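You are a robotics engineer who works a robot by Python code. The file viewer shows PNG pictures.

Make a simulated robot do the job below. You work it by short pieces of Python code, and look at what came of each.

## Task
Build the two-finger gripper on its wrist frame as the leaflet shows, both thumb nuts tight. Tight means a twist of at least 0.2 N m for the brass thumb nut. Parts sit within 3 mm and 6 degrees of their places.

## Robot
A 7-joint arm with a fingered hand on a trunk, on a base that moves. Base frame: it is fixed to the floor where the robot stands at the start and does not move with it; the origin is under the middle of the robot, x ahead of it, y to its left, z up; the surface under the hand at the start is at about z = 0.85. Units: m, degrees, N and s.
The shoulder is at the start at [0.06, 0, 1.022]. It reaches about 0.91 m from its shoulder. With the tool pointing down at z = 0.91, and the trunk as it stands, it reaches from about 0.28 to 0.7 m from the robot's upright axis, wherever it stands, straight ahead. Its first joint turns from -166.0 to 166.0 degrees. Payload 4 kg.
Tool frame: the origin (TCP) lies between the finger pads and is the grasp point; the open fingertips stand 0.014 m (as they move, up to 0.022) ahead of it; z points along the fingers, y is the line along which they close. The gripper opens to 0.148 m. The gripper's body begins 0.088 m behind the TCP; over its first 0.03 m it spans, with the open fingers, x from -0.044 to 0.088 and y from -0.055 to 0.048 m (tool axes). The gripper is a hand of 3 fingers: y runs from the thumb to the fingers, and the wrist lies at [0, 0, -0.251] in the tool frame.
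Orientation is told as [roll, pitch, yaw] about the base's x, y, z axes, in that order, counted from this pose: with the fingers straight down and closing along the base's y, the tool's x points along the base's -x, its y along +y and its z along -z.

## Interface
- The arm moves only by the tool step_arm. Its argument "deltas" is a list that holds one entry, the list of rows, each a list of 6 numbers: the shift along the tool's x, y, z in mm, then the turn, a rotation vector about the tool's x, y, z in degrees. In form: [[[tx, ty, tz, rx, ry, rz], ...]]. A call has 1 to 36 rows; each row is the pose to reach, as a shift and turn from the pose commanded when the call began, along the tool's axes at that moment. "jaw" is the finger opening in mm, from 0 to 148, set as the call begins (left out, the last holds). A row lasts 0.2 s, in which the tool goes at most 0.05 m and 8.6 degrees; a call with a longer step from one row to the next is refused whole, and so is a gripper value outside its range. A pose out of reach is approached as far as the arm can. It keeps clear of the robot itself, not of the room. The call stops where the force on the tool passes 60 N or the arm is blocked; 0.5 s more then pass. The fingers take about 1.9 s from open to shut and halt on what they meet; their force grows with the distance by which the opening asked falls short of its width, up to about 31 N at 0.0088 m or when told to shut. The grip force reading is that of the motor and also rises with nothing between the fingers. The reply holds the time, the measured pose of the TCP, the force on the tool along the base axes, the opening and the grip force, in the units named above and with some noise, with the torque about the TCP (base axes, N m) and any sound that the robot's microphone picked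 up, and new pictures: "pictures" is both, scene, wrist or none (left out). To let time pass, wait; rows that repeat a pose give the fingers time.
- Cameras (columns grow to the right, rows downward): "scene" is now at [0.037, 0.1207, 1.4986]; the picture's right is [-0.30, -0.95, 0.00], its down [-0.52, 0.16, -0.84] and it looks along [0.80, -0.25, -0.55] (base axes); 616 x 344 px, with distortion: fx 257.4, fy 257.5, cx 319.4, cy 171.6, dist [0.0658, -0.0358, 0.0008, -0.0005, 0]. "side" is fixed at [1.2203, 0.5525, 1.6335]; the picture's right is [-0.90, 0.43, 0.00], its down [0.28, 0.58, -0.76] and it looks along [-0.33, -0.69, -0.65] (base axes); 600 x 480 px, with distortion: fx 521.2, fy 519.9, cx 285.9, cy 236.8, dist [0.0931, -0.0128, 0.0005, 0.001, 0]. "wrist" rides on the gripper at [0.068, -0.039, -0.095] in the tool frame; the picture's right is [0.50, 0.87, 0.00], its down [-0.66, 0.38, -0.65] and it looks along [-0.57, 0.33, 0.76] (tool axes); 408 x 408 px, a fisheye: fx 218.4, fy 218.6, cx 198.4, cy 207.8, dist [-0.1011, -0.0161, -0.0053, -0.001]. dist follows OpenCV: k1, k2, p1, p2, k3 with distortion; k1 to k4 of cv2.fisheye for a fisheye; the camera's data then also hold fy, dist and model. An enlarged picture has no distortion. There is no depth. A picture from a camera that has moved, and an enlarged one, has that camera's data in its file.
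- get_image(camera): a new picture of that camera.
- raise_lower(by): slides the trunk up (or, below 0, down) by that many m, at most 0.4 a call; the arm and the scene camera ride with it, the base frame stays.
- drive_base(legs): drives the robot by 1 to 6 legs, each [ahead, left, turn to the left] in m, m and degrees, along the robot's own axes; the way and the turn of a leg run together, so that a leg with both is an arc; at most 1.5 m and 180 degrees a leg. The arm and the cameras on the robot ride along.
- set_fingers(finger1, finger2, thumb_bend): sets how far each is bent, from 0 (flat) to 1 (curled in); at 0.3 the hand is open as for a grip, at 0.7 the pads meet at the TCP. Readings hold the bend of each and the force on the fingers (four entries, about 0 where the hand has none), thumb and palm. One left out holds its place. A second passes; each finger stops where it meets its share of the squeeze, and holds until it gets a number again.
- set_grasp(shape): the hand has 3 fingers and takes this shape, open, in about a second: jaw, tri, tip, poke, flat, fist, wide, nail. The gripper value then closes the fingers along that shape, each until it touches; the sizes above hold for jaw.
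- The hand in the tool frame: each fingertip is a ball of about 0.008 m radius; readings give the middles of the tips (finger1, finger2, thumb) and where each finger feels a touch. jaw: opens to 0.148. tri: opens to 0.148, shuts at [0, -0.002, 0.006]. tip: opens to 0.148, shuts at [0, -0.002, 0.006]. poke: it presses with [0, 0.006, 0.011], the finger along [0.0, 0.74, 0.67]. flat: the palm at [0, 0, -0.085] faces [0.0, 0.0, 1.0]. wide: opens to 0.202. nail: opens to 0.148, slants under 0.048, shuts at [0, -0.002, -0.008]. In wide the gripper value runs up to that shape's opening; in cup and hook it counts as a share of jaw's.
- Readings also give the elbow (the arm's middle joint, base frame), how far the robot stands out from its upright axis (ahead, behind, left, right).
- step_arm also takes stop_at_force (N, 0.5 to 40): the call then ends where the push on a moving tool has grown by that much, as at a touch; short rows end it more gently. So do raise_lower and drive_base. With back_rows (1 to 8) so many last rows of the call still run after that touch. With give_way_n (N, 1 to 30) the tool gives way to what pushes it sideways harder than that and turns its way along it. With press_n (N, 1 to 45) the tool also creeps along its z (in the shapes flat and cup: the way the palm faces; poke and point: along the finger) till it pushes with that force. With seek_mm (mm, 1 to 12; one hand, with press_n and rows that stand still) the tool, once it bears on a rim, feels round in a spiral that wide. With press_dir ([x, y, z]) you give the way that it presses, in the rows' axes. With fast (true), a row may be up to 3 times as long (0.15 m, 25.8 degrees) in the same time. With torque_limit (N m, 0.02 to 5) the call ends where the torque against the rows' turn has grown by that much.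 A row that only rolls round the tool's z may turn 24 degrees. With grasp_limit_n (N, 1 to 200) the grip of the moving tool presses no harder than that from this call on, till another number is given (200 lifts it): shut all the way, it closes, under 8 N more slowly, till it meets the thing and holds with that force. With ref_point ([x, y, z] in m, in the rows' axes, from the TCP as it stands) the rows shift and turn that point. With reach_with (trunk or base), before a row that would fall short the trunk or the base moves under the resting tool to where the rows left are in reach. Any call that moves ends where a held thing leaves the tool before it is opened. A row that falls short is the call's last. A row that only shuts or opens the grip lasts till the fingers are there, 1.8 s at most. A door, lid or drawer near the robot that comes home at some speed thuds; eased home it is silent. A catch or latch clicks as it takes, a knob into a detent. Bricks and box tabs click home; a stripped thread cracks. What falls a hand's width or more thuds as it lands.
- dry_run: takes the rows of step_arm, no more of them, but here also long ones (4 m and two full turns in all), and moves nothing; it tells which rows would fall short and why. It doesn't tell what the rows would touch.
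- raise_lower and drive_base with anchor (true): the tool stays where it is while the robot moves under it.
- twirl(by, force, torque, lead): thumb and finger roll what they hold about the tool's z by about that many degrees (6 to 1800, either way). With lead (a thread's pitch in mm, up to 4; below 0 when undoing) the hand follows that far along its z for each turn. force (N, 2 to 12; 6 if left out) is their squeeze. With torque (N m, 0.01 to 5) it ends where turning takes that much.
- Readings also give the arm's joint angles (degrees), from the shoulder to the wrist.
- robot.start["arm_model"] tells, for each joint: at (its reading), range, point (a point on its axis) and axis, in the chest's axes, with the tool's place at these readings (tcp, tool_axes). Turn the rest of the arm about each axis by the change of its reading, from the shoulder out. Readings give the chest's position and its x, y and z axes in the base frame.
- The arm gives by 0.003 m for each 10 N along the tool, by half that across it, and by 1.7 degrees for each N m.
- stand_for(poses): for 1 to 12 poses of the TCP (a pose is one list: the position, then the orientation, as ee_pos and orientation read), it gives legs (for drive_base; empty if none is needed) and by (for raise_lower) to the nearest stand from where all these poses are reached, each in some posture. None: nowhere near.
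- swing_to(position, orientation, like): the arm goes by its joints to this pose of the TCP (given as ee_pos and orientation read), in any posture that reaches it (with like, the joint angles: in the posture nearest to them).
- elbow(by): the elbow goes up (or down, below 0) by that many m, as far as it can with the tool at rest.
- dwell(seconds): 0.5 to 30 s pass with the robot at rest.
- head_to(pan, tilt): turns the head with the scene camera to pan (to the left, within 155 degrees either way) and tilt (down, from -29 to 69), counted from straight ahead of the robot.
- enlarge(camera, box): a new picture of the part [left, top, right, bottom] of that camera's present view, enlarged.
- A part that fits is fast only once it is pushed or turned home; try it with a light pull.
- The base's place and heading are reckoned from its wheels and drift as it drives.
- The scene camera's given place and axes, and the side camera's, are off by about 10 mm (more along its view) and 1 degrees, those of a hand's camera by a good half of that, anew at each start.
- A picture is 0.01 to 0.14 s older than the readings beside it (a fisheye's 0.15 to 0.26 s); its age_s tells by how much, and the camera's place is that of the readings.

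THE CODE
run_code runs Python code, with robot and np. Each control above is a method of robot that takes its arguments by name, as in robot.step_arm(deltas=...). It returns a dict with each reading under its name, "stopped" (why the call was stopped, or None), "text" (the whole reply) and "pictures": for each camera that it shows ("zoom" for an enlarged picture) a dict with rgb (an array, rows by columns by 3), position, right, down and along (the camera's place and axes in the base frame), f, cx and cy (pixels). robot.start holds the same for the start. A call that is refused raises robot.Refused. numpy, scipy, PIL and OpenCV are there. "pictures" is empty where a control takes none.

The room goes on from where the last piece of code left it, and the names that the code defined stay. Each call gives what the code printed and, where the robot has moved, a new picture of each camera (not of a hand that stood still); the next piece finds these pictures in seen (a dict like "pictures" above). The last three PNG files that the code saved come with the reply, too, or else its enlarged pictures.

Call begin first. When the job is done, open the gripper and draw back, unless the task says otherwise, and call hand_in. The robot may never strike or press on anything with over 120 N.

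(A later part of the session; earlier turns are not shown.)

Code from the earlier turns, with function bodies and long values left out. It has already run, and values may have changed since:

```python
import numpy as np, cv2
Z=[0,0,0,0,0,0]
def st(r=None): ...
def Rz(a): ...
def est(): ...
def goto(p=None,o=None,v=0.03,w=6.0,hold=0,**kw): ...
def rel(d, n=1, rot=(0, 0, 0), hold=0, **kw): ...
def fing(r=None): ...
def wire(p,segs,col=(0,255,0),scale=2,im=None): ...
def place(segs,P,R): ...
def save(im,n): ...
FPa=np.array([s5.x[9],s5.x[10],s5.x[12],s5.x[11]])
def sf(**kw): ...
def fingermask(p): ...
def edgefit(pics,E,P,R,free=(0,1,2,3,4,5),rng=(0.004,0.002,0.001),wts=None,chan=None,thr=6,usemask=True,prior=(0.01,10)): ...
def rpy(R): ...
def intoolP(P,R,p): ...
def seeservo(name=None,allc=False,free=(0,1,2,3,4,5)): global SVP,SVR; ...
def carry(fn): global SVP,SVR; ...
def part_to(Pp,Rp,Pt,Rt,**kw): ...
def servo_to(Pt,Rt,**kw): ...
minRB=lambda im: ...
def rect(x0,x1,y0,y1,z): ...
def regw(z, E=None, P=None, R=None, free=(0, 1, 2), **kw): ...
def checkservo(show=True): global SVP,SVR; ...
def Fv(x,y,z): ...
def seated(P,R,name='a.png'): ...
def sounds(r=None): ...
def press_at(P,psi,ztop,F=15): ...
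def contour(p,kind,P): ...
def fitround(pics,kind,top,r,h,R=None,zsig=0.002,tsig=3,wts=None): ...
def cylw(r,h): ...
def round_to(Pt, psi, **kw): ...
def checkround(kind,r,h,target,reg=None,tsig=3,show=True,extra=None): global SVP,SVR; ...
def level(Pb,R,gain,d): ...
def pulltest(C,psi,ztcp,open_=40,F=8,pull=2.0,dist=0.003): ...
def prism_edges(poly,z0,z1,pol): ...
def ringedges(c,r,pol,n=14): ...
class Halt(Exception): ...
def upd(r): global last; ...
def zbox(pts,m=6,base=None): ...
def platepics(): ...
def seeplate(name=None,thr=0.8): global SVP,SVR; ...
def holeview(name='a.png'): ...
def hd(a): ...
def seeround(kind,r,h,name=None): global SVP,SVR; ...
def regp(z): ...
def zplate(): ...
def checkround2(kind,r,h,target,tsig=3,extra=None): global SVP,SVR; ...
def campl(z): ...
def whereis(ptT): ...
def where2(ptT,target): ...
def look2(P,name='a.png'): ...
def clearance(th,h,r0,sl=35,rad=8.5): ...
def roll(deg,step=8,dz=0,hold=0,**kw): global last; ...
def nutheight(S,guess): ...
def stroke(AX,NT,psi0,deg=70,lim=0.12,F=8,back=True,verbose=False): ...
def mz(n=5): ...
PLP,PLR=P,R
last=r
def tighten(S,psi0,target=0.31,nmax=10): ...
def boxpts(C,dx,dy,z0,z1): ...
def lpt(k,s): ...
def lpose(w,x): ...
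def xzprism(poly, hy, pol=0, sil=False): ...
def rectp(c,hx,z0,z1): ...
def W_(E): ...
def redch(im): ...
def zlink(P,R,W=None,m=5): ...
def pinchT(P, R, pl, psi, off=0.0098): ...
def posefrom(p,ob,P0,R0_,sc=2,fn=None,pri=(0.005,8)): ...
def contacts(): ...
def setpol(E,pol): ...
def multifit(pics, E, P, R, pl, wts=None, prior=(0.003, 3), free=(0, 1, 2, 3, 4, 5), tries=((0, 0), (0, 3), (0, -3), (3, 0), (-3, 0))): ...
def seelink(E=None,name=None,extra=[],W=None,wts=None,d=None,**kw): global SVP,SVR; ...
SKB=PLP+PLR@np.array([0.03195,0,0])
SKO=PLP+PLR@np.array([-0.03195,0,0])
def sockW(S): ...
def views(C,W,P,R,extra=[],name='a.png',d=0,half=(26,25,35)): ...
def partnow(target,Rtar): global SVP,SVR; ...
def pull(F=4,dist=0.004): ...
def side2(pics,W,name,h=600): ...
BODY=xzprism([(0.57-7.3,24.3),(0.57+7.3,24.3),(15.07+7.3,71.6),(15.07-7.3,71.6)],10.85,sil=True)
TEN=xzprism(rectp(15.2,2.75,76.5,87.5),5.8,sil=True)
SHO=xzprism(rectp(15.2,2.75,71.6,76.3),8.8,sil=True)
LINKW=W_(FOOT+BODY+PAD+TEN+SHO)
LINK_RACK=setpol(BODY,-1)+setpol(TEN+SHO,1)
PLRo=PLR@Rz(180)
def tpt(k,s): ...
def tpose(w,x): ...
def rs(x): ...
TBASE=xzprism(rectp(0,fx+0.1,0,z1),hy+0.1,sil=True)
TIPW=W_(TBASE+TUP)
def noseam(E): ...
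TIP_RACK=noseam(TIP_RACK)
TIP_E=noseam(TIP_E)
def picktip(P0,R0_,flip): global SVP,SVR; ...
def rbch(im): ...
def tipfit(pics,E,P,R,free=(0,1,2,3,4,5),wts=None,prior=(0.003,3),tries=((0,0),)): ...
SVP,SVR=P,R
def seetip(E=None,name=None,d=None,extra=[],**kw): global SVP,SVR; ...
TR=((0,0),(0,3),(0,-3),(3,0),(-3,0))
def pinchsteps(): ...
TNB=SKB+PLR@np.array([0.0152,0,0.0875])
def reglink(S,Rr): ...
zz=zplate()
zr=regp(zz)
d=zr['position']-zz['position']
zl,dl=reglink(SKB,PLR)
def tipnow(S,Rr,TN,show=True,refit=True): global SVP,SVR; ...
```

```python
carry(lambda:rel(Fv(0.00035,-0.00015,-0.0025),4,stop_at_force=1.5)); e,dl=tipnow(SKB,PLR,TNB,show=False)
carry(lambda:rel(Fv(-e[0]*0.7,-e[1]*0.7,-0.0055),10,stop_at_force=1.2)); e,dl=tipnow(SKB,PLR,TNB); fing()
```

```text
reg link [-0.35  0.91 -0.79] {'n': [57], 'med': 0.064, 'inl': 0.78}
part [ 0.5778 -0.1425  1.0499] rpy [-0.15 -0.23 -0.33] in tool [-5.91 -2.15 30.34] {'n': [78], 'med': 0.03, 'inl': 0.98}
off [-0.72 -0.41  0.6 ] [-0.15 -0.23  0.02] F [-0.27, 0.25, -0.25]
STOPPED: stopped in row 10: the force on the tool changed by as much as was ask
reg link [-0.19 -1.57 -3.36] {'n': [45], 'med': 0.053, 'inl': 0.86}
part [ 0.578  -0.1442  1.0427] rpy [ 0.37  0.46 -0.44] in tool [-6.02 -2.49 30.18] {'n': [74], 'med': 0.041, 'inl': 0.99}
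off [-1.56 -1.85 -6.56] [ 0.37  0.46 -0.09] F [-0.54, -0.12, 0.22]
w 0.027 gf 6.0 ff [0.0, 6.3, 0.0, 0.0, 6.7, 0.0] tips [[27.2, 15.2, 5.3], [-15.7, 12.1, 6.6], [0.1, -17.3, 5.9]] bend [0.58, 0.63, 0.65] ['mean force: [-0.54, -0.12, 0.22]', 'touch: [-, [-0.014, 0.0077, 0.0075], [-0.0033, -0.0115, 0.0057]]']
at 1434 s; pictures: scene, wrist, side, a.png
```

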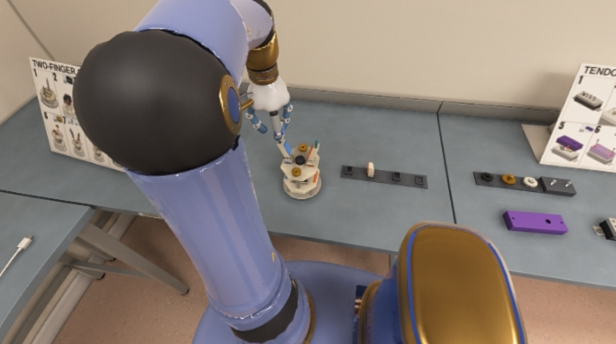

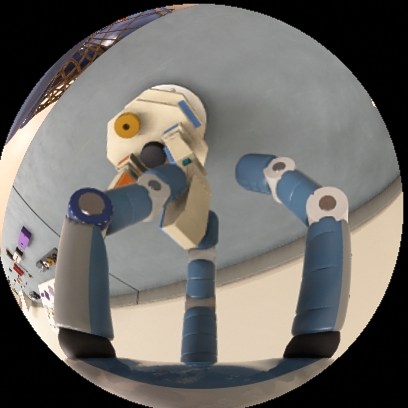

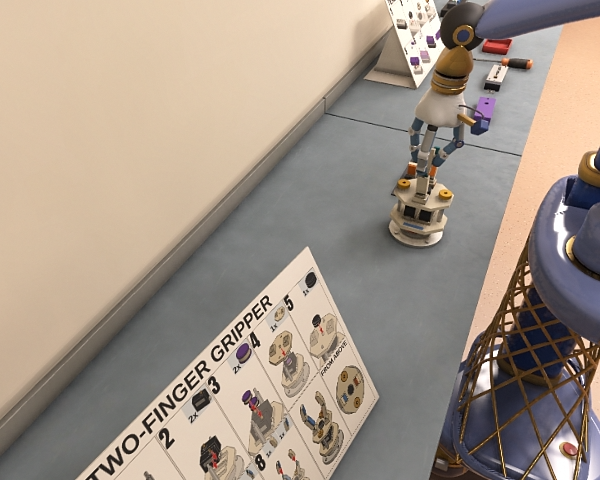

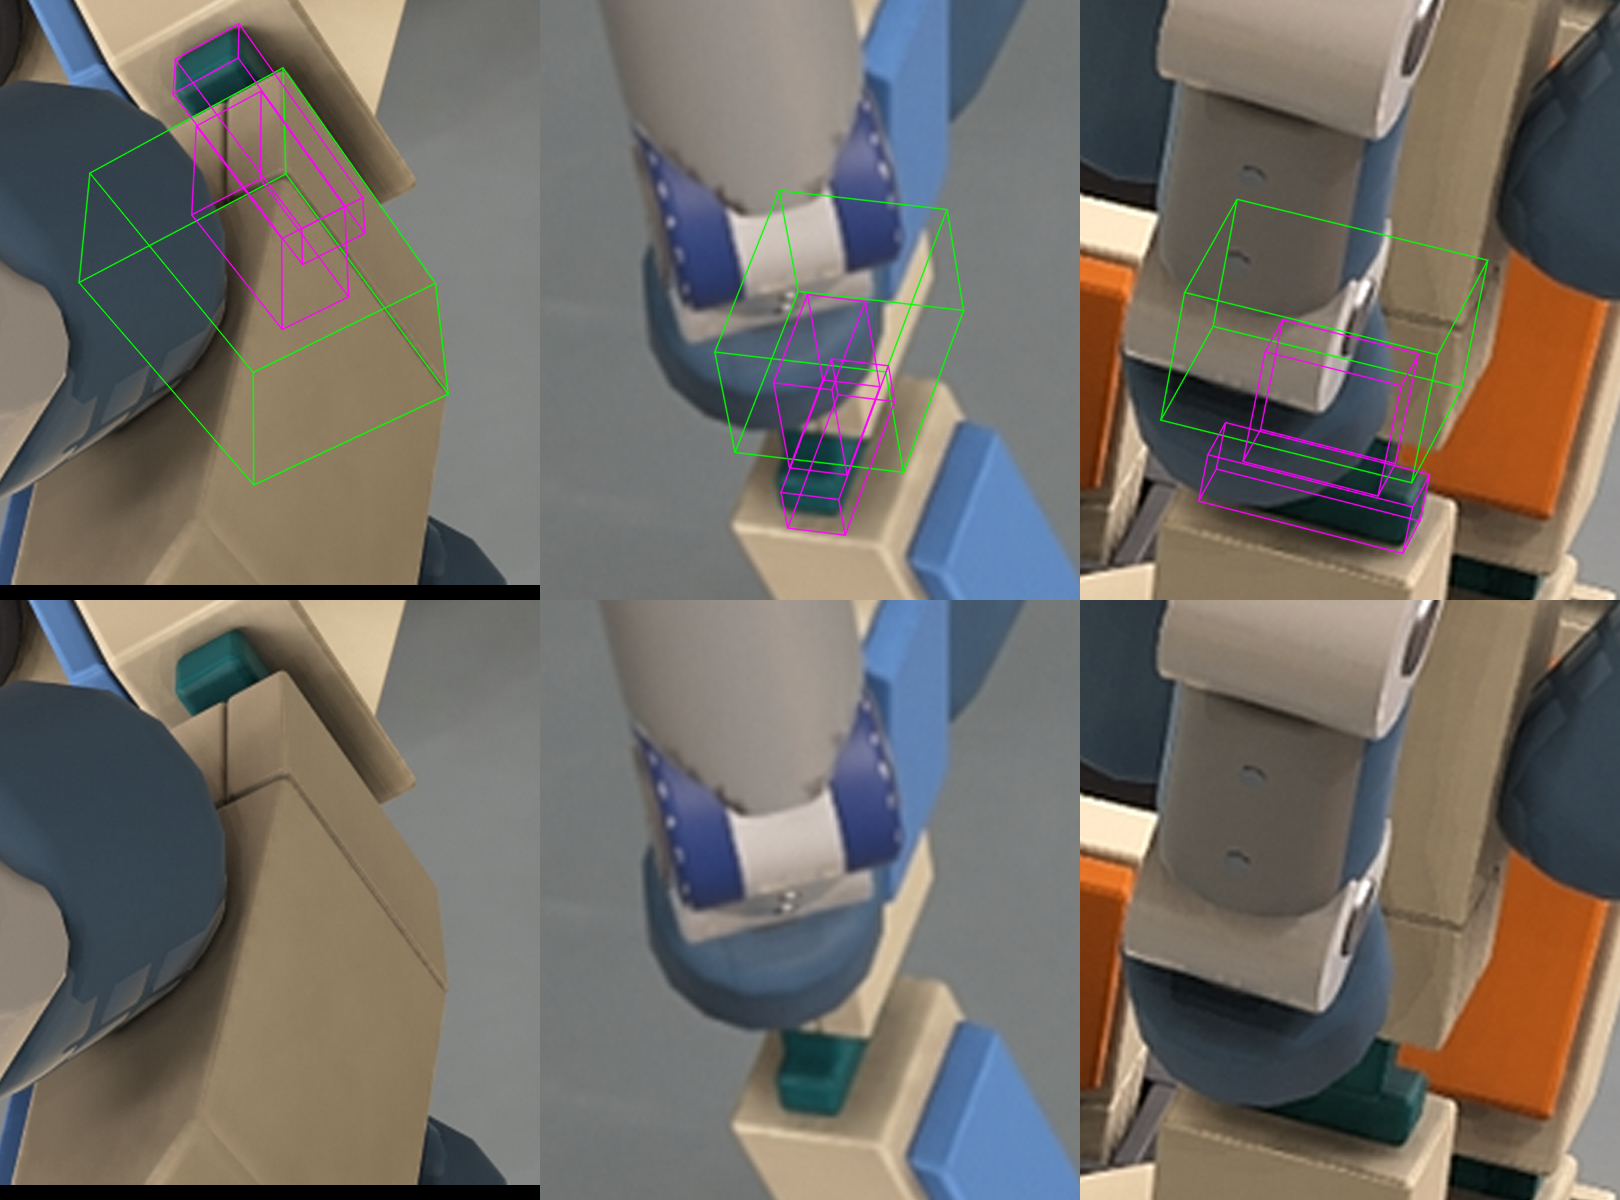

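```python
z0=est()[0][2]
carry(lambda:rel(Fv(-0.0002,0.0001,-0.012),20,stop_at_force=4)); print(sounds()); upd(robot.dwell(seconds=0.5)); print('down',(z0-est()[0][2])*1000,last['mean force']); fing()
SEATB=TNB-[0,0,0.0112]
views(TNB+[0,0,-0.005],W_(TBASE),SEATB,PLR,place(W_(SHO),SKB,PLR),d=0,half=(22,22,32));
```

```text
STOPPED: stopped in row 10: the force on the tool changed by as much as was ask
['touch: [-, [-0.0143, 0.0037, 0.0068], [-0.0032, -0.0153, 0.007]]', "stopped in row 10: the force on the tool changed by as much as was asked; the commanded pose now lies on the row's line, as far along as the tool got"]
down 3.298649539558607 [0.83, -0.45, 1.0]
w 0.0287 gf 4.1 ff [0.1, 4.3, 0.1, 0.1, 4.0, 0.1] tips [[27.2, 15.2, 5.3], [-17.4, 10.6, 5.9], [0.3, -19.4, 5.7]] bend [0.58, 0.64, 0.65] ['mean force: [0.83, -0.45, 1.0]', 'touch: [-, [-0.0135, 0.0047, 0.0067], [-0.003, -0.0144, 0.0057]]']
at 1437 s; pictures: scene, wrist, side, a.png
```

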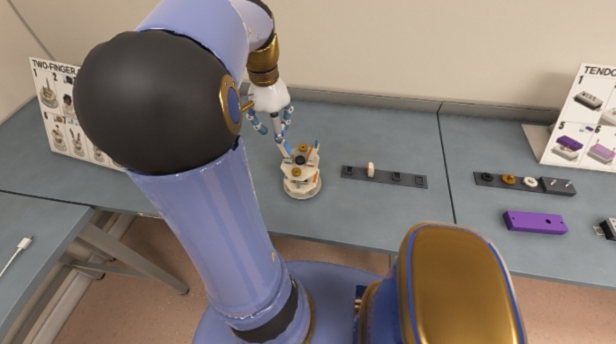

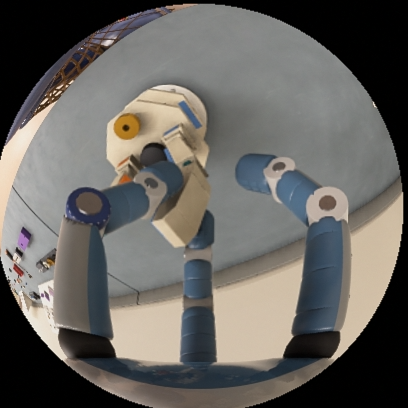

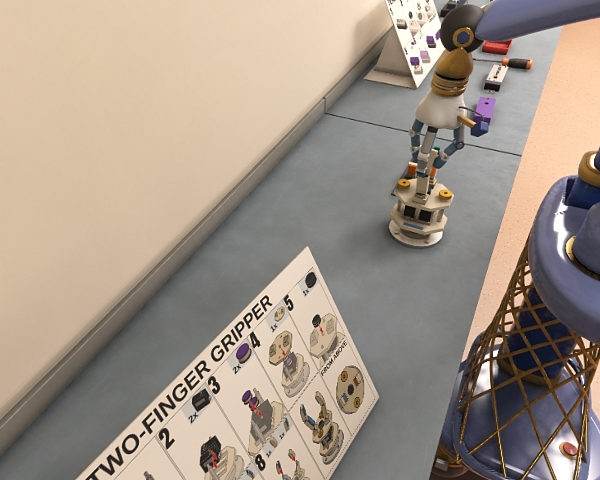

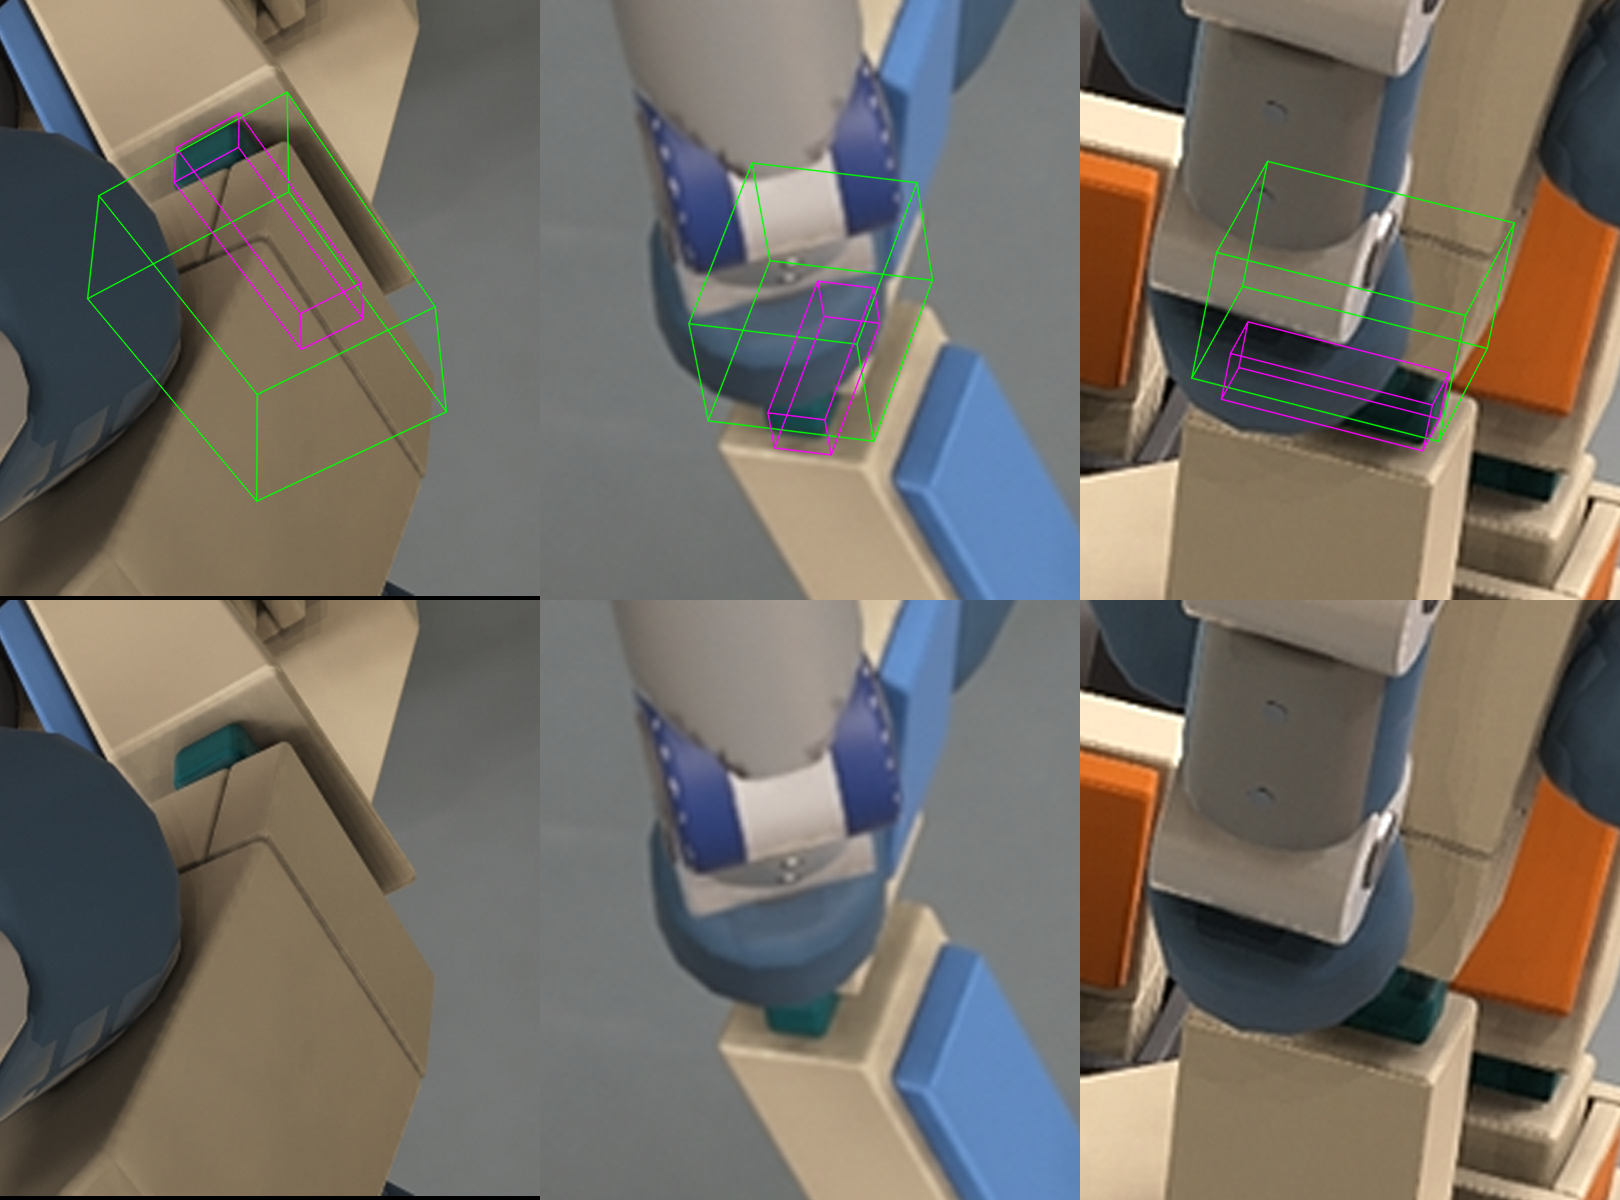

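```python
zz=zplate(); zr=regp(zz); d=zr['position']-zz['position']
z=seetip(TIP_E,'b.png',d=None,tries=((0,0),(0,-4),(0,-8),(0,-12),(3,-8),(-3,-8)),prior=(0.003,5)); contacts()
print('bottom',Rz(-FPa[3])@(SVP-TNB)*1000)
views(TNB+[0,0,0.005],TIPW,SVP,SVR,place(W_(TEN+SHO),SKB,PLR),d=0,half=(30,30,55)); st()
```

```text
reg [0.63 0.39 0.81] {'n': [95], 'med': 0.028, 'inl': 0.82}
part [ 0.5778 -0.1425  1.0434] rpy [-5.81 -4.33 -0.96] in tool [-5.59 -1.97 29.57] {'n': [76], 'med': 0.044, 'inl': 0.98}
contact in part [ -1.9 -11.   22.5]
contact in part [-2.  10.7 24.7]
bottom [-0.6906 -0.4443 -5.8726]
t 1437.2 pos [0.5808, -0.1369, 1.0727] ori [2.3, -1.2, -114.1] F [0.4, -0.3, 1.8] M [0.0, 0.02, -0.01] w 0.0287 gf 4.1 q [46.7, 3.7, -32.7, 107.0, 1.7, 67.3, -17.5]
at 1437 s; pictures: b.png, a.png
```

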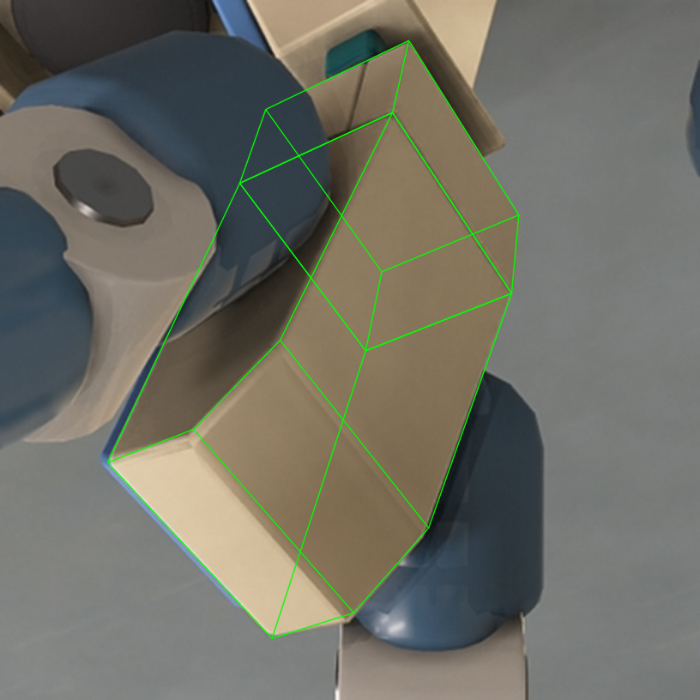

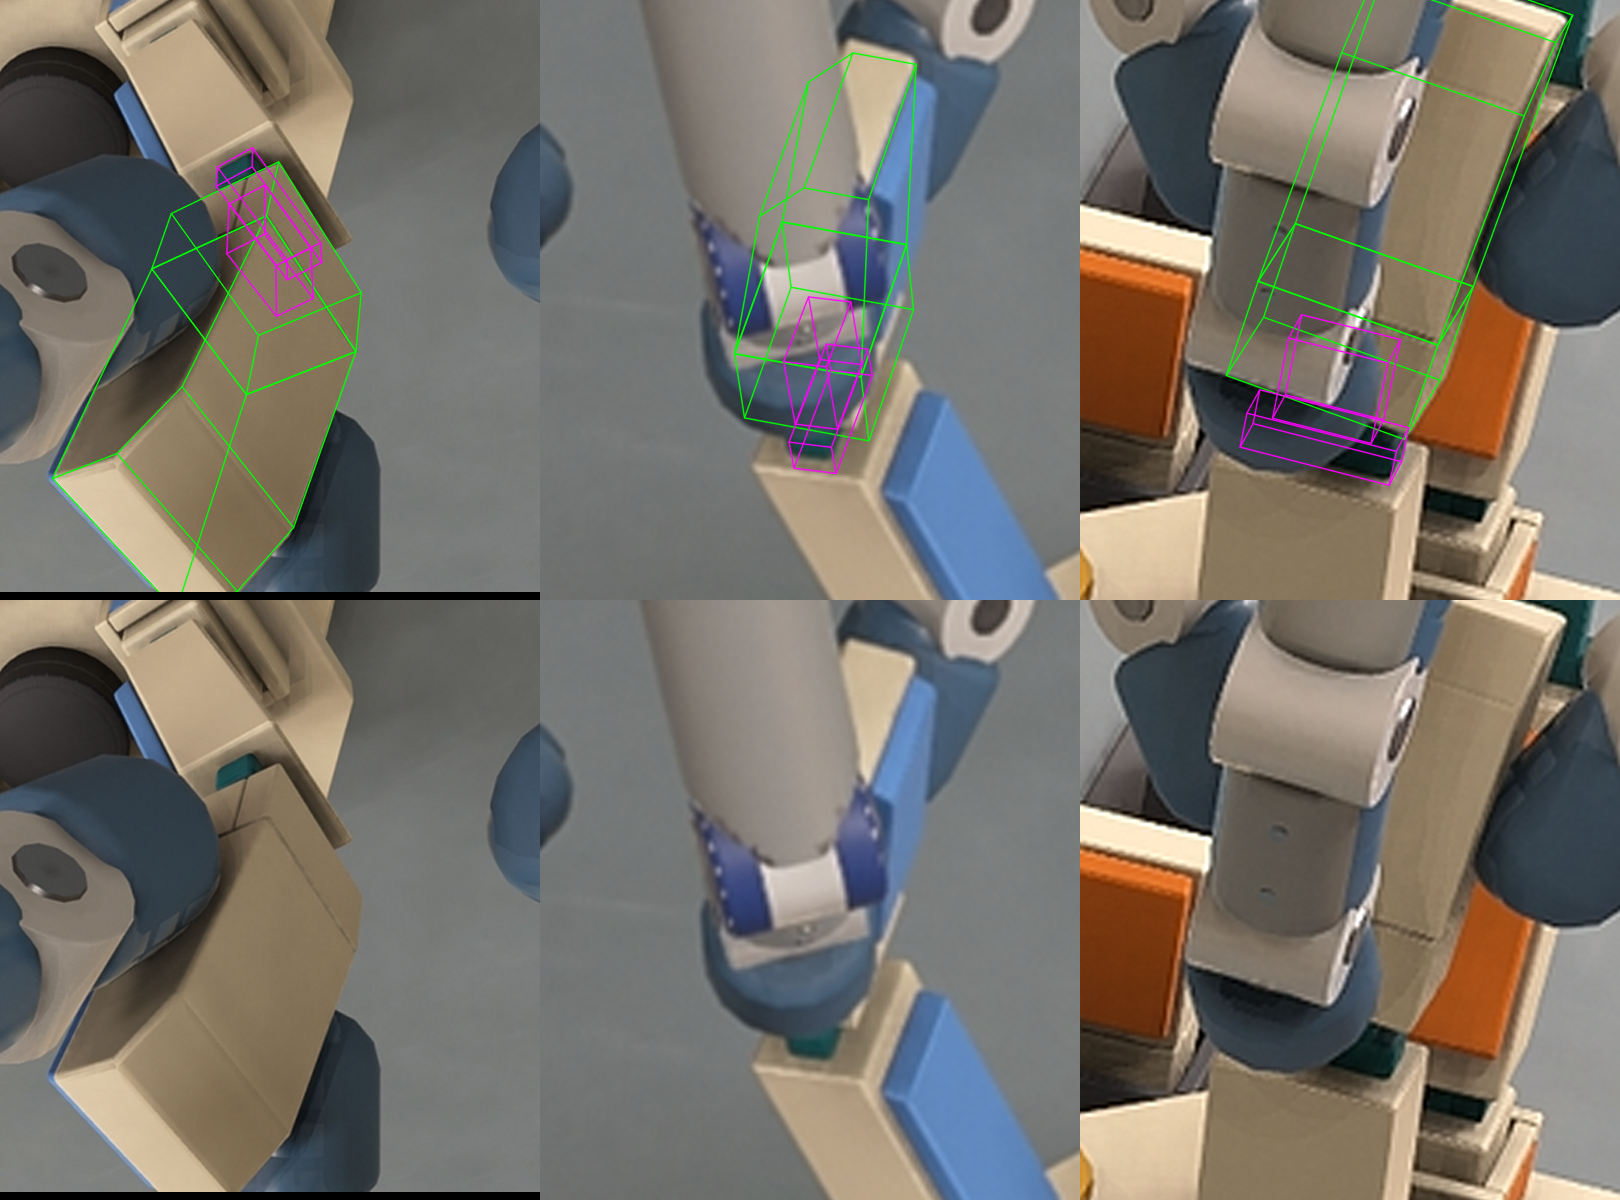

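```python
piv=SVP+SVR[:,2]*0.003
carry(lambda:part_to(SVP,SVR,piv-[0,0,0.003]+[0,0,0.0003],PLR,v=0.001,w=0.8,stop_at_force=4)); upd(robot.dwell(seconds=0.5)); st(); fing()
z=seetip(TIP_E,'b.png',tries=((0,0),(0,-3),(0,3),(3,0),(-3,0),(-3,-3)),prior=(0.003,5)); contacts()
print('bottom',Rz(-FPa[3])@(SVP-TNB)*1000)
views(TNB+[0,0,0.005],TIPW,SVP,SVR,place(W_(TEN+SHO),SKB,PLR),d=0,half=(30,30,55));
```

```text
t 1440.1 pos [0.5859, -0.1379, 1.0727] ori [-4.9, -2.4, -113.0] F [0.2, 0.0, 0.1] M [0.01, -0.03, -0.02] w 0.0269 gf 7.2 q [47.0, 9.9, -32.6, 100.6, 1.7, 75.0, -18.4]
w 0.0269 gf 7.2 ff [0.0, 6.6, 0.0, 0.0, 7.1, 0.0] tips [[27.2, 15.2, 5.3], [-17.3, 11.0, 6.8], [0.8, -17.1, 5.7]] bend [0.58, 0.63, 0.65] ['mean force: [-0.04, 0.18, 0.72]', 'touch: [-, [-0.0142, 0.0062, 0.0072], [-0.0036, -0.0118, 0.006]]']
part [ 0.5788 -0.1432  1.0438] rpy [ 4.22  1.91 -1.29] in tool [-5.81 -1.5  30.34] {'n': [74], 'med': 0.034, 'inl': 1.0}
contact in part [ -2.3 -10.4  23.5]
contact in part [-2.2 10.5 24.2]
bottom [-0.2978 -1.5864 -5.4302]
at 1440 s; pictures: scene, wrist, side, b.png, a.png
```

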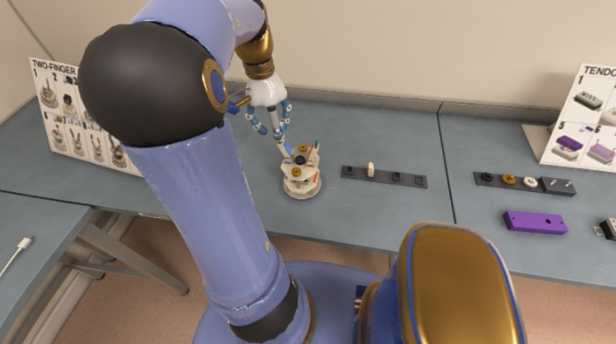

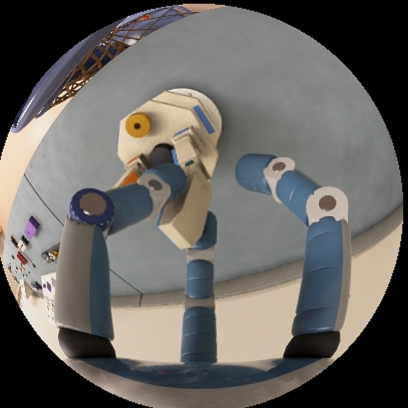

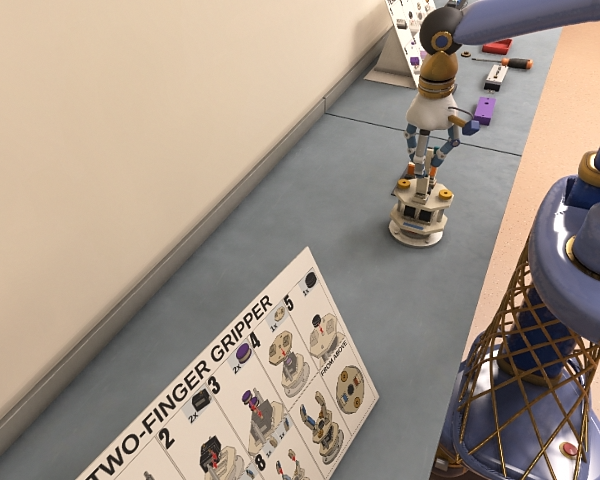

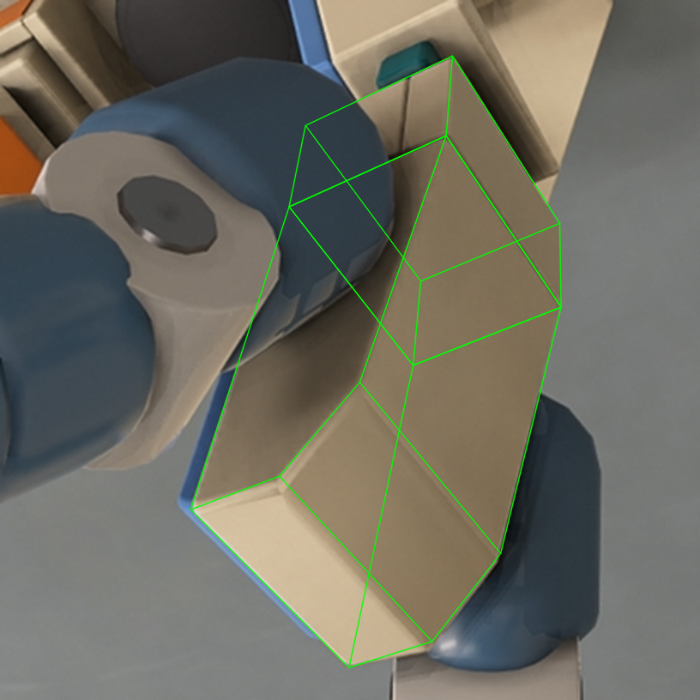

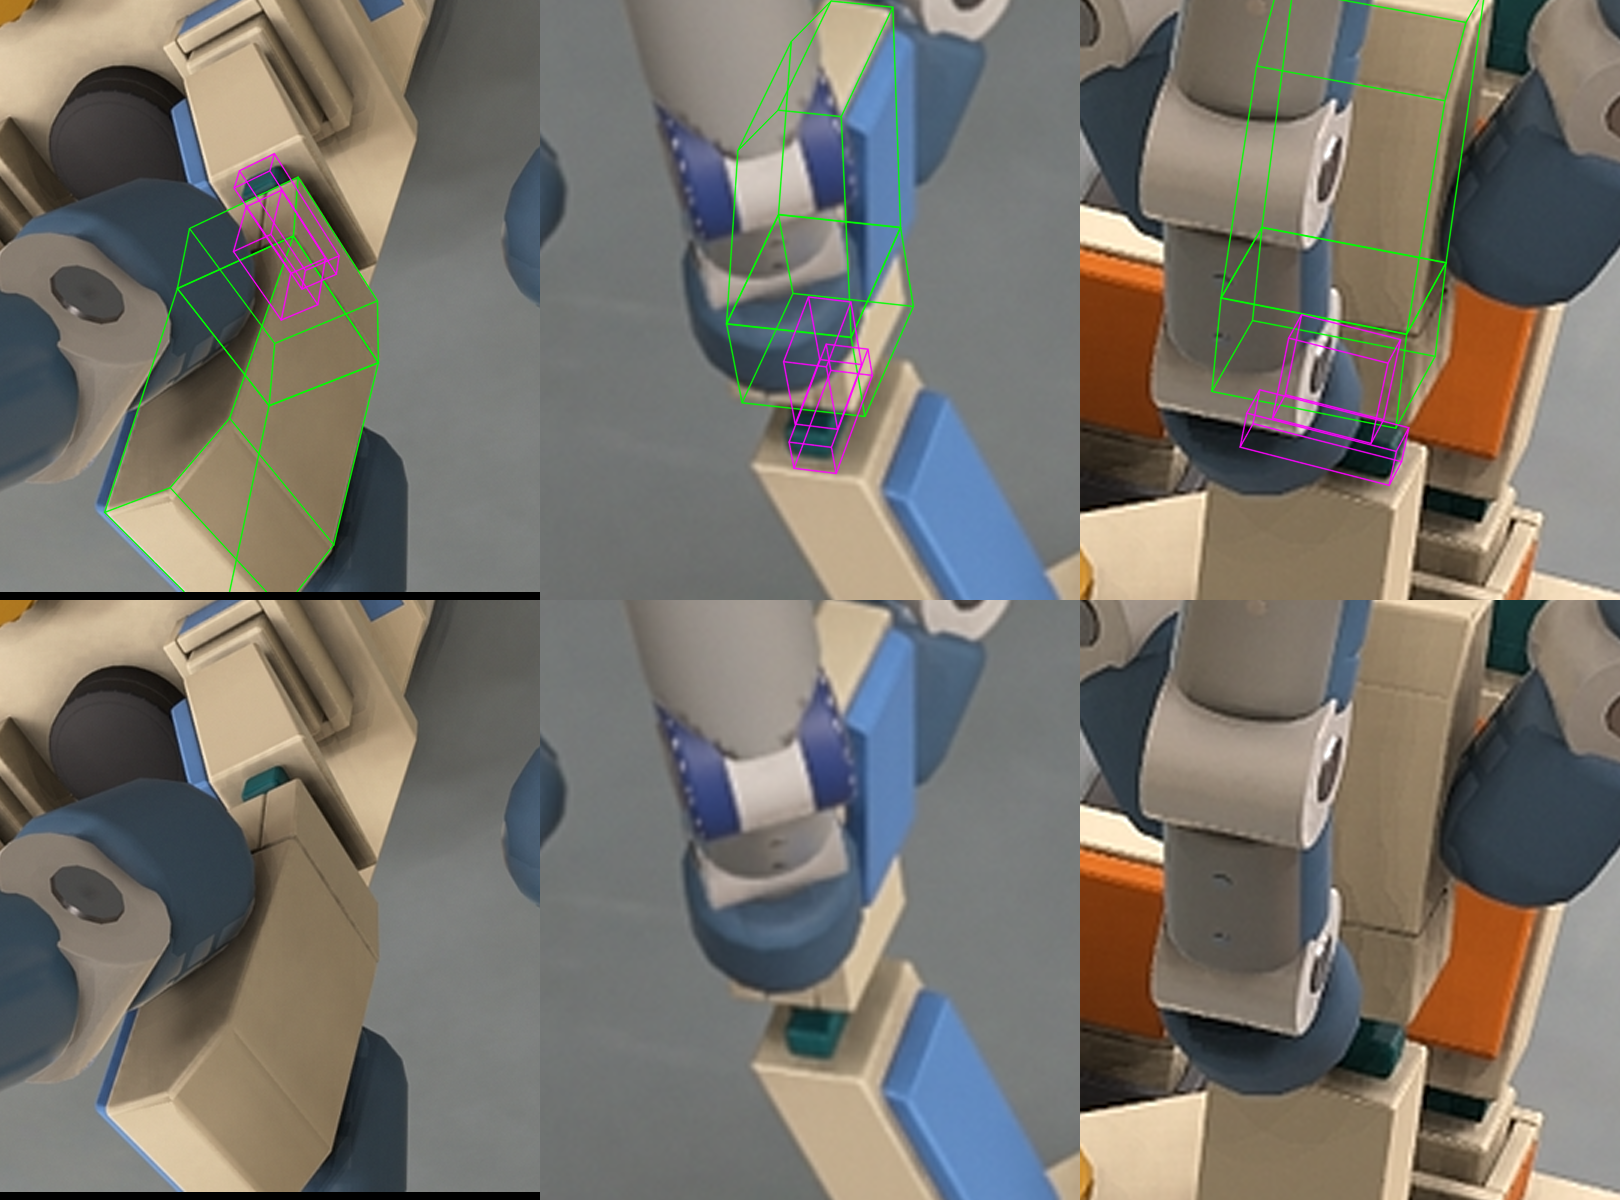

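```python
upd(robot.step_arm(deltas=[[Z]*3],grasp_limit_n=28)); fing()
TR2=((0,0),(0,-3),(0,3),(3,0),(-3,0))
z=seetip(TIP_E,tries=TR2,prior=(0.003,5))
piv=SVP+SVR[:,2]*0.003
carry(lambda:part_to(SVP,SVR,piv-[0,0,0.003],PLR,v=0.001,w=0.8,stop_at_force=4)); upd(robot.dwell(seconds=0.5)); st(); fing()
z=seetip(TIP_E,'b.png',tries=TR2,prior=(0.003,5)); contacts()
print('bottom',Rz(-FPa[3])@(SVP-TNB)*1000)
views(TNB+[0,0,0.005],TIPW,SVP,SVR,place(W_(TEN+SHO),SKB,PLR),d=0,half=(30,30,55));
```

```text
w 0.0293 gf 8.4 ff [0.0, 8.7, 0.0, 0.1, 7.9, 0.0] tips [[27.2, 15.2, 5.3], [-14.7, 8.8, 6.8], [-0.1, -19.3, 7.4]] bend [0.58, 0.65, 0.64] ['mean force: [0.39, -0.22, -0.51]', 'touch: [-, [-0.0137, 0.0046, 0.0065], [-0.0027, -0.0141, 0.0055]]']
part [ 0.5785 -0.1428  1.0444] rpy [-1.19  0.94  2.44] in tool [-5.33 -2.35 29.47] {'n': [78], 'med': 0.048, 'inl': 0.99}
t 1442.8 pos [0.5852, -0.1388, 1.073] ori [-5.5, -0.5, -115.6] F [-0.5, 0.9, -0.7] M [0.01, 0.03, -0.04] w 0.0292 gf 6.6 q [48.2, 11.1, -33.0, 99.3, 4.0, 76.5, -18.1]
w 0.0292 gf 6.6 ff [0.1, 6.1, 0.1, 0.1, 6.8, 0.0] tips [[27.2, 15.2, 5.3], [-16.2, 9.3, 4.5], [-0.5, -20.2, 6.6]] bend [0.58, 0.65, 0.64] ['mean force: [0.22, -0.06, -1.3]', 'touch: [-, [-0.013, 0.0046, 0.006], [-0.0028, -0.0149, 0.0057]]']
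part [ 0.5776 -0.1426  1.0445] rpy [-1.11  1.68  0.38] in tool [-6.34 -2.45 29.15] {'n': [73], 'med': 0.04, 'inl': 0.99}
contact in part [ -2.4 -11.6  22.2]
contact in part [-1.8 10.3 24.7]
bottom [-0.9653 -0.3782 -4.7302]
at 1443 s; pictures: scene, wrist, side, b.png, a.png
```

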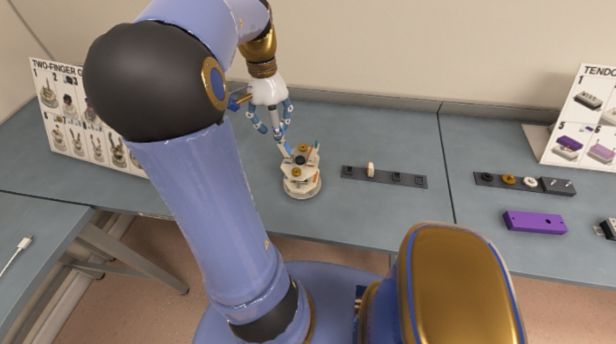

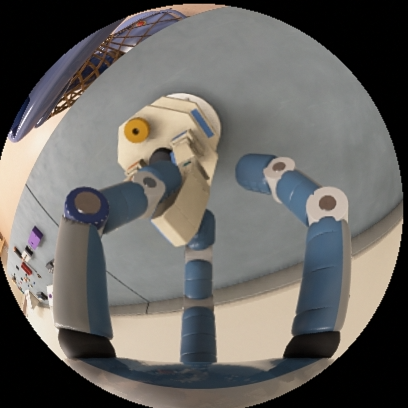

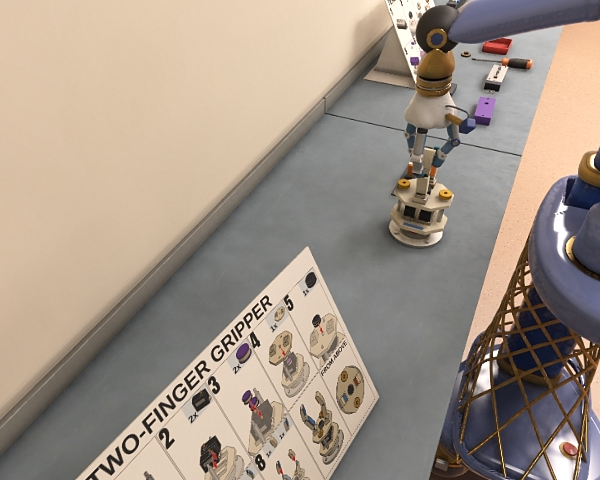

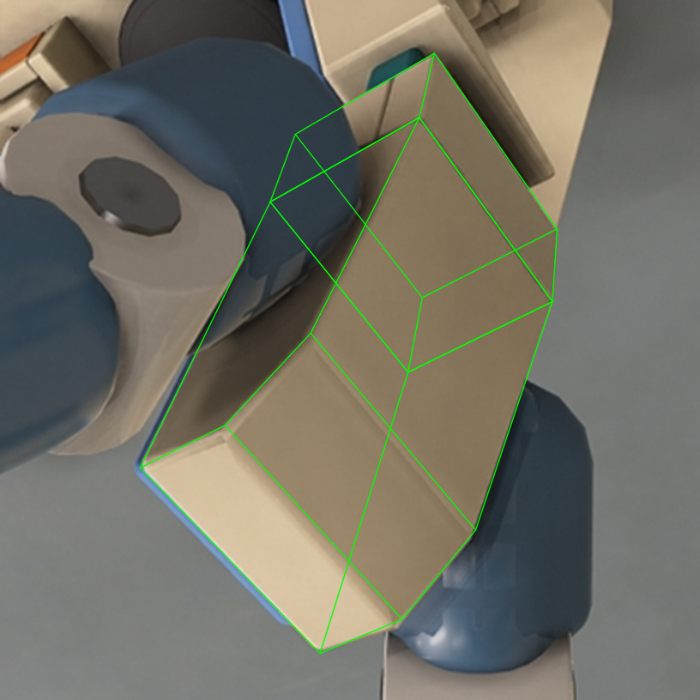

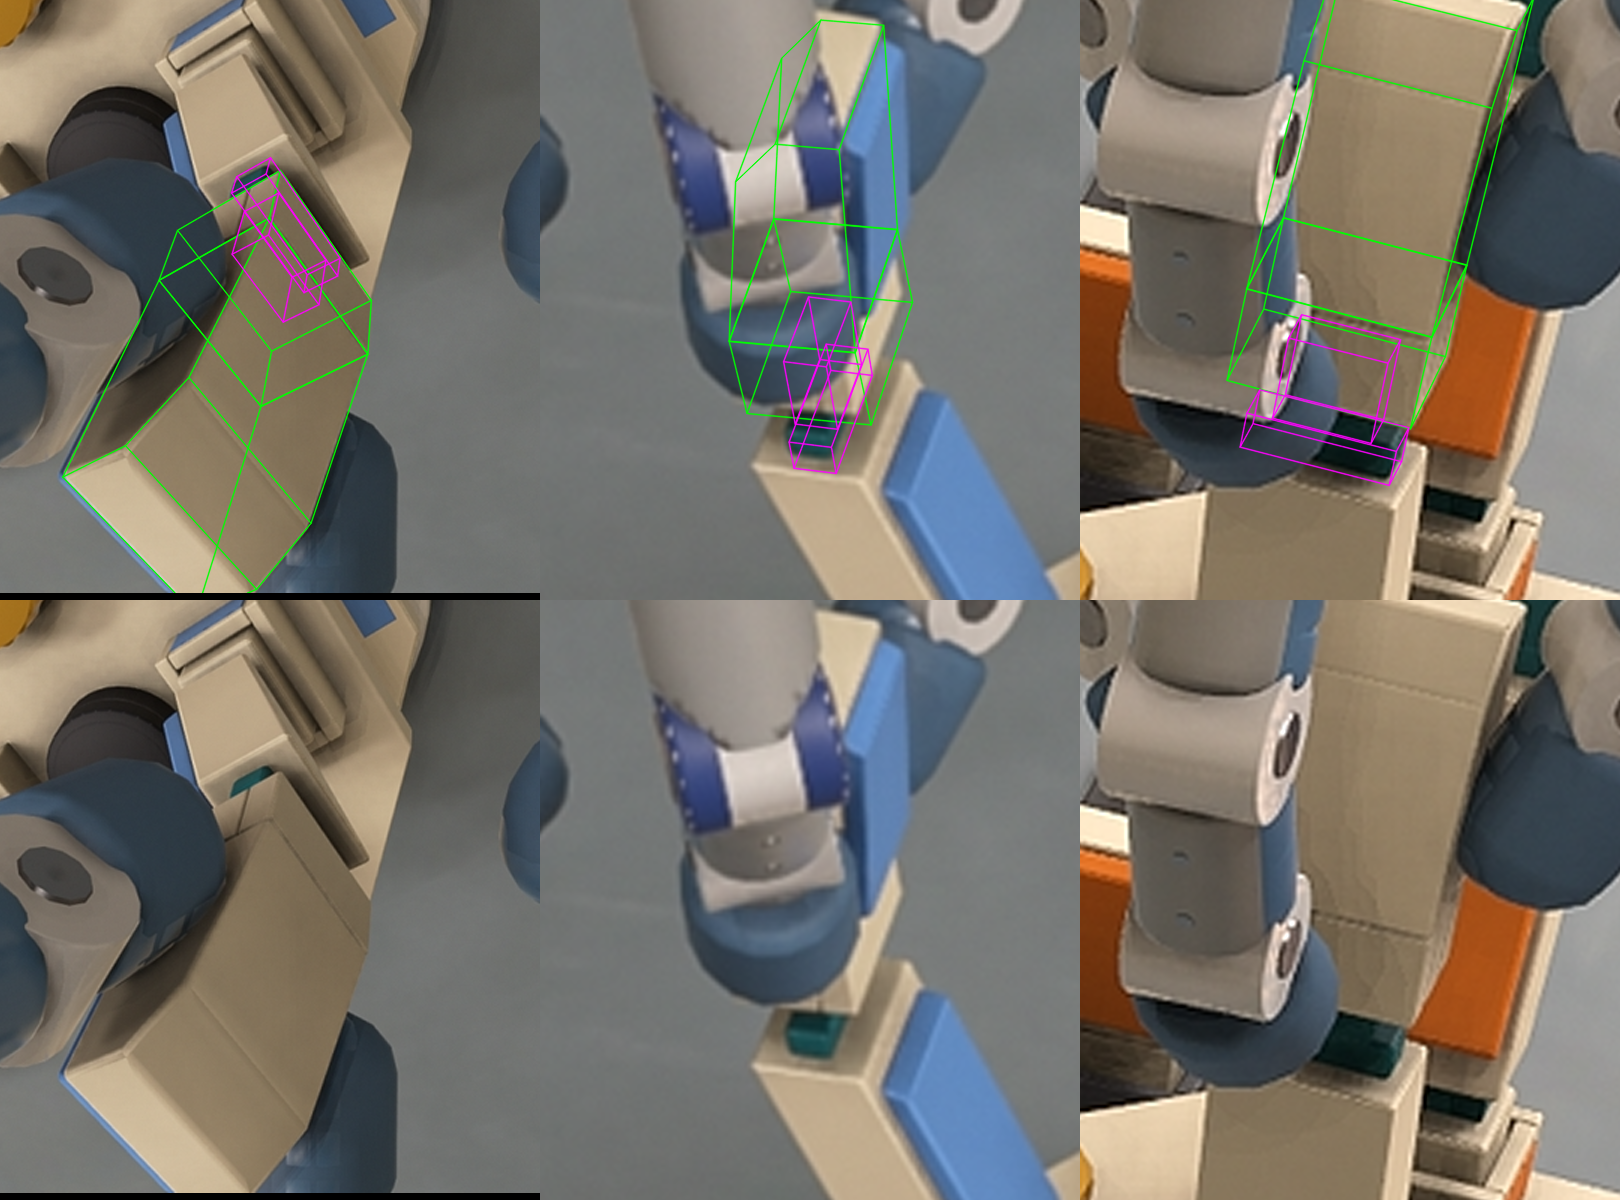

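```python
for k in range(6):
    carry(lambda:rel(Fv(-0.00015,-0.0001,-0.0015),4,stop_at_force=5)); snd=[s for s in sounds() if 'heard' in s]; upd(robot.dwell(seconds=0.5))
    z=seetip(TIP_E,'b.png',tries=TR2,prior=(0.003,5))
    print('bottom',(Rz(-FPa[3])@(SVP-TNB)*1000).round(1),'F',Rz(-FPa[3])@np.array(last['mean force']),last['finger forces'])
    if snd or last['mean force'][2]>3 or abs(rpy(PLR.T@SVR)[:2]).max()>4: break
views(TNB+[0,0,0.005],TIPW,SVP,SVR,place(W_(TEN+SHO),SKB,PLR),d=0,half=(30,30,55));
```

```text
part [ 0.5775 -0.1427  1.0427] rpy [ 4.51  1.12 -0.71] in tool [-5.92 -2.01 29.41] {'n': [75], 'med': 0.035, 'inl': 1.0}
bottom [-1.  -0.4 -6.5] F [-0.1886  1.2591  1.57  ] [0.1, 3.8, 0.0, 0.0, 4.7, 0.0]
at 1445 s; pictures: scene, wrist, side, b.png, a.png
```

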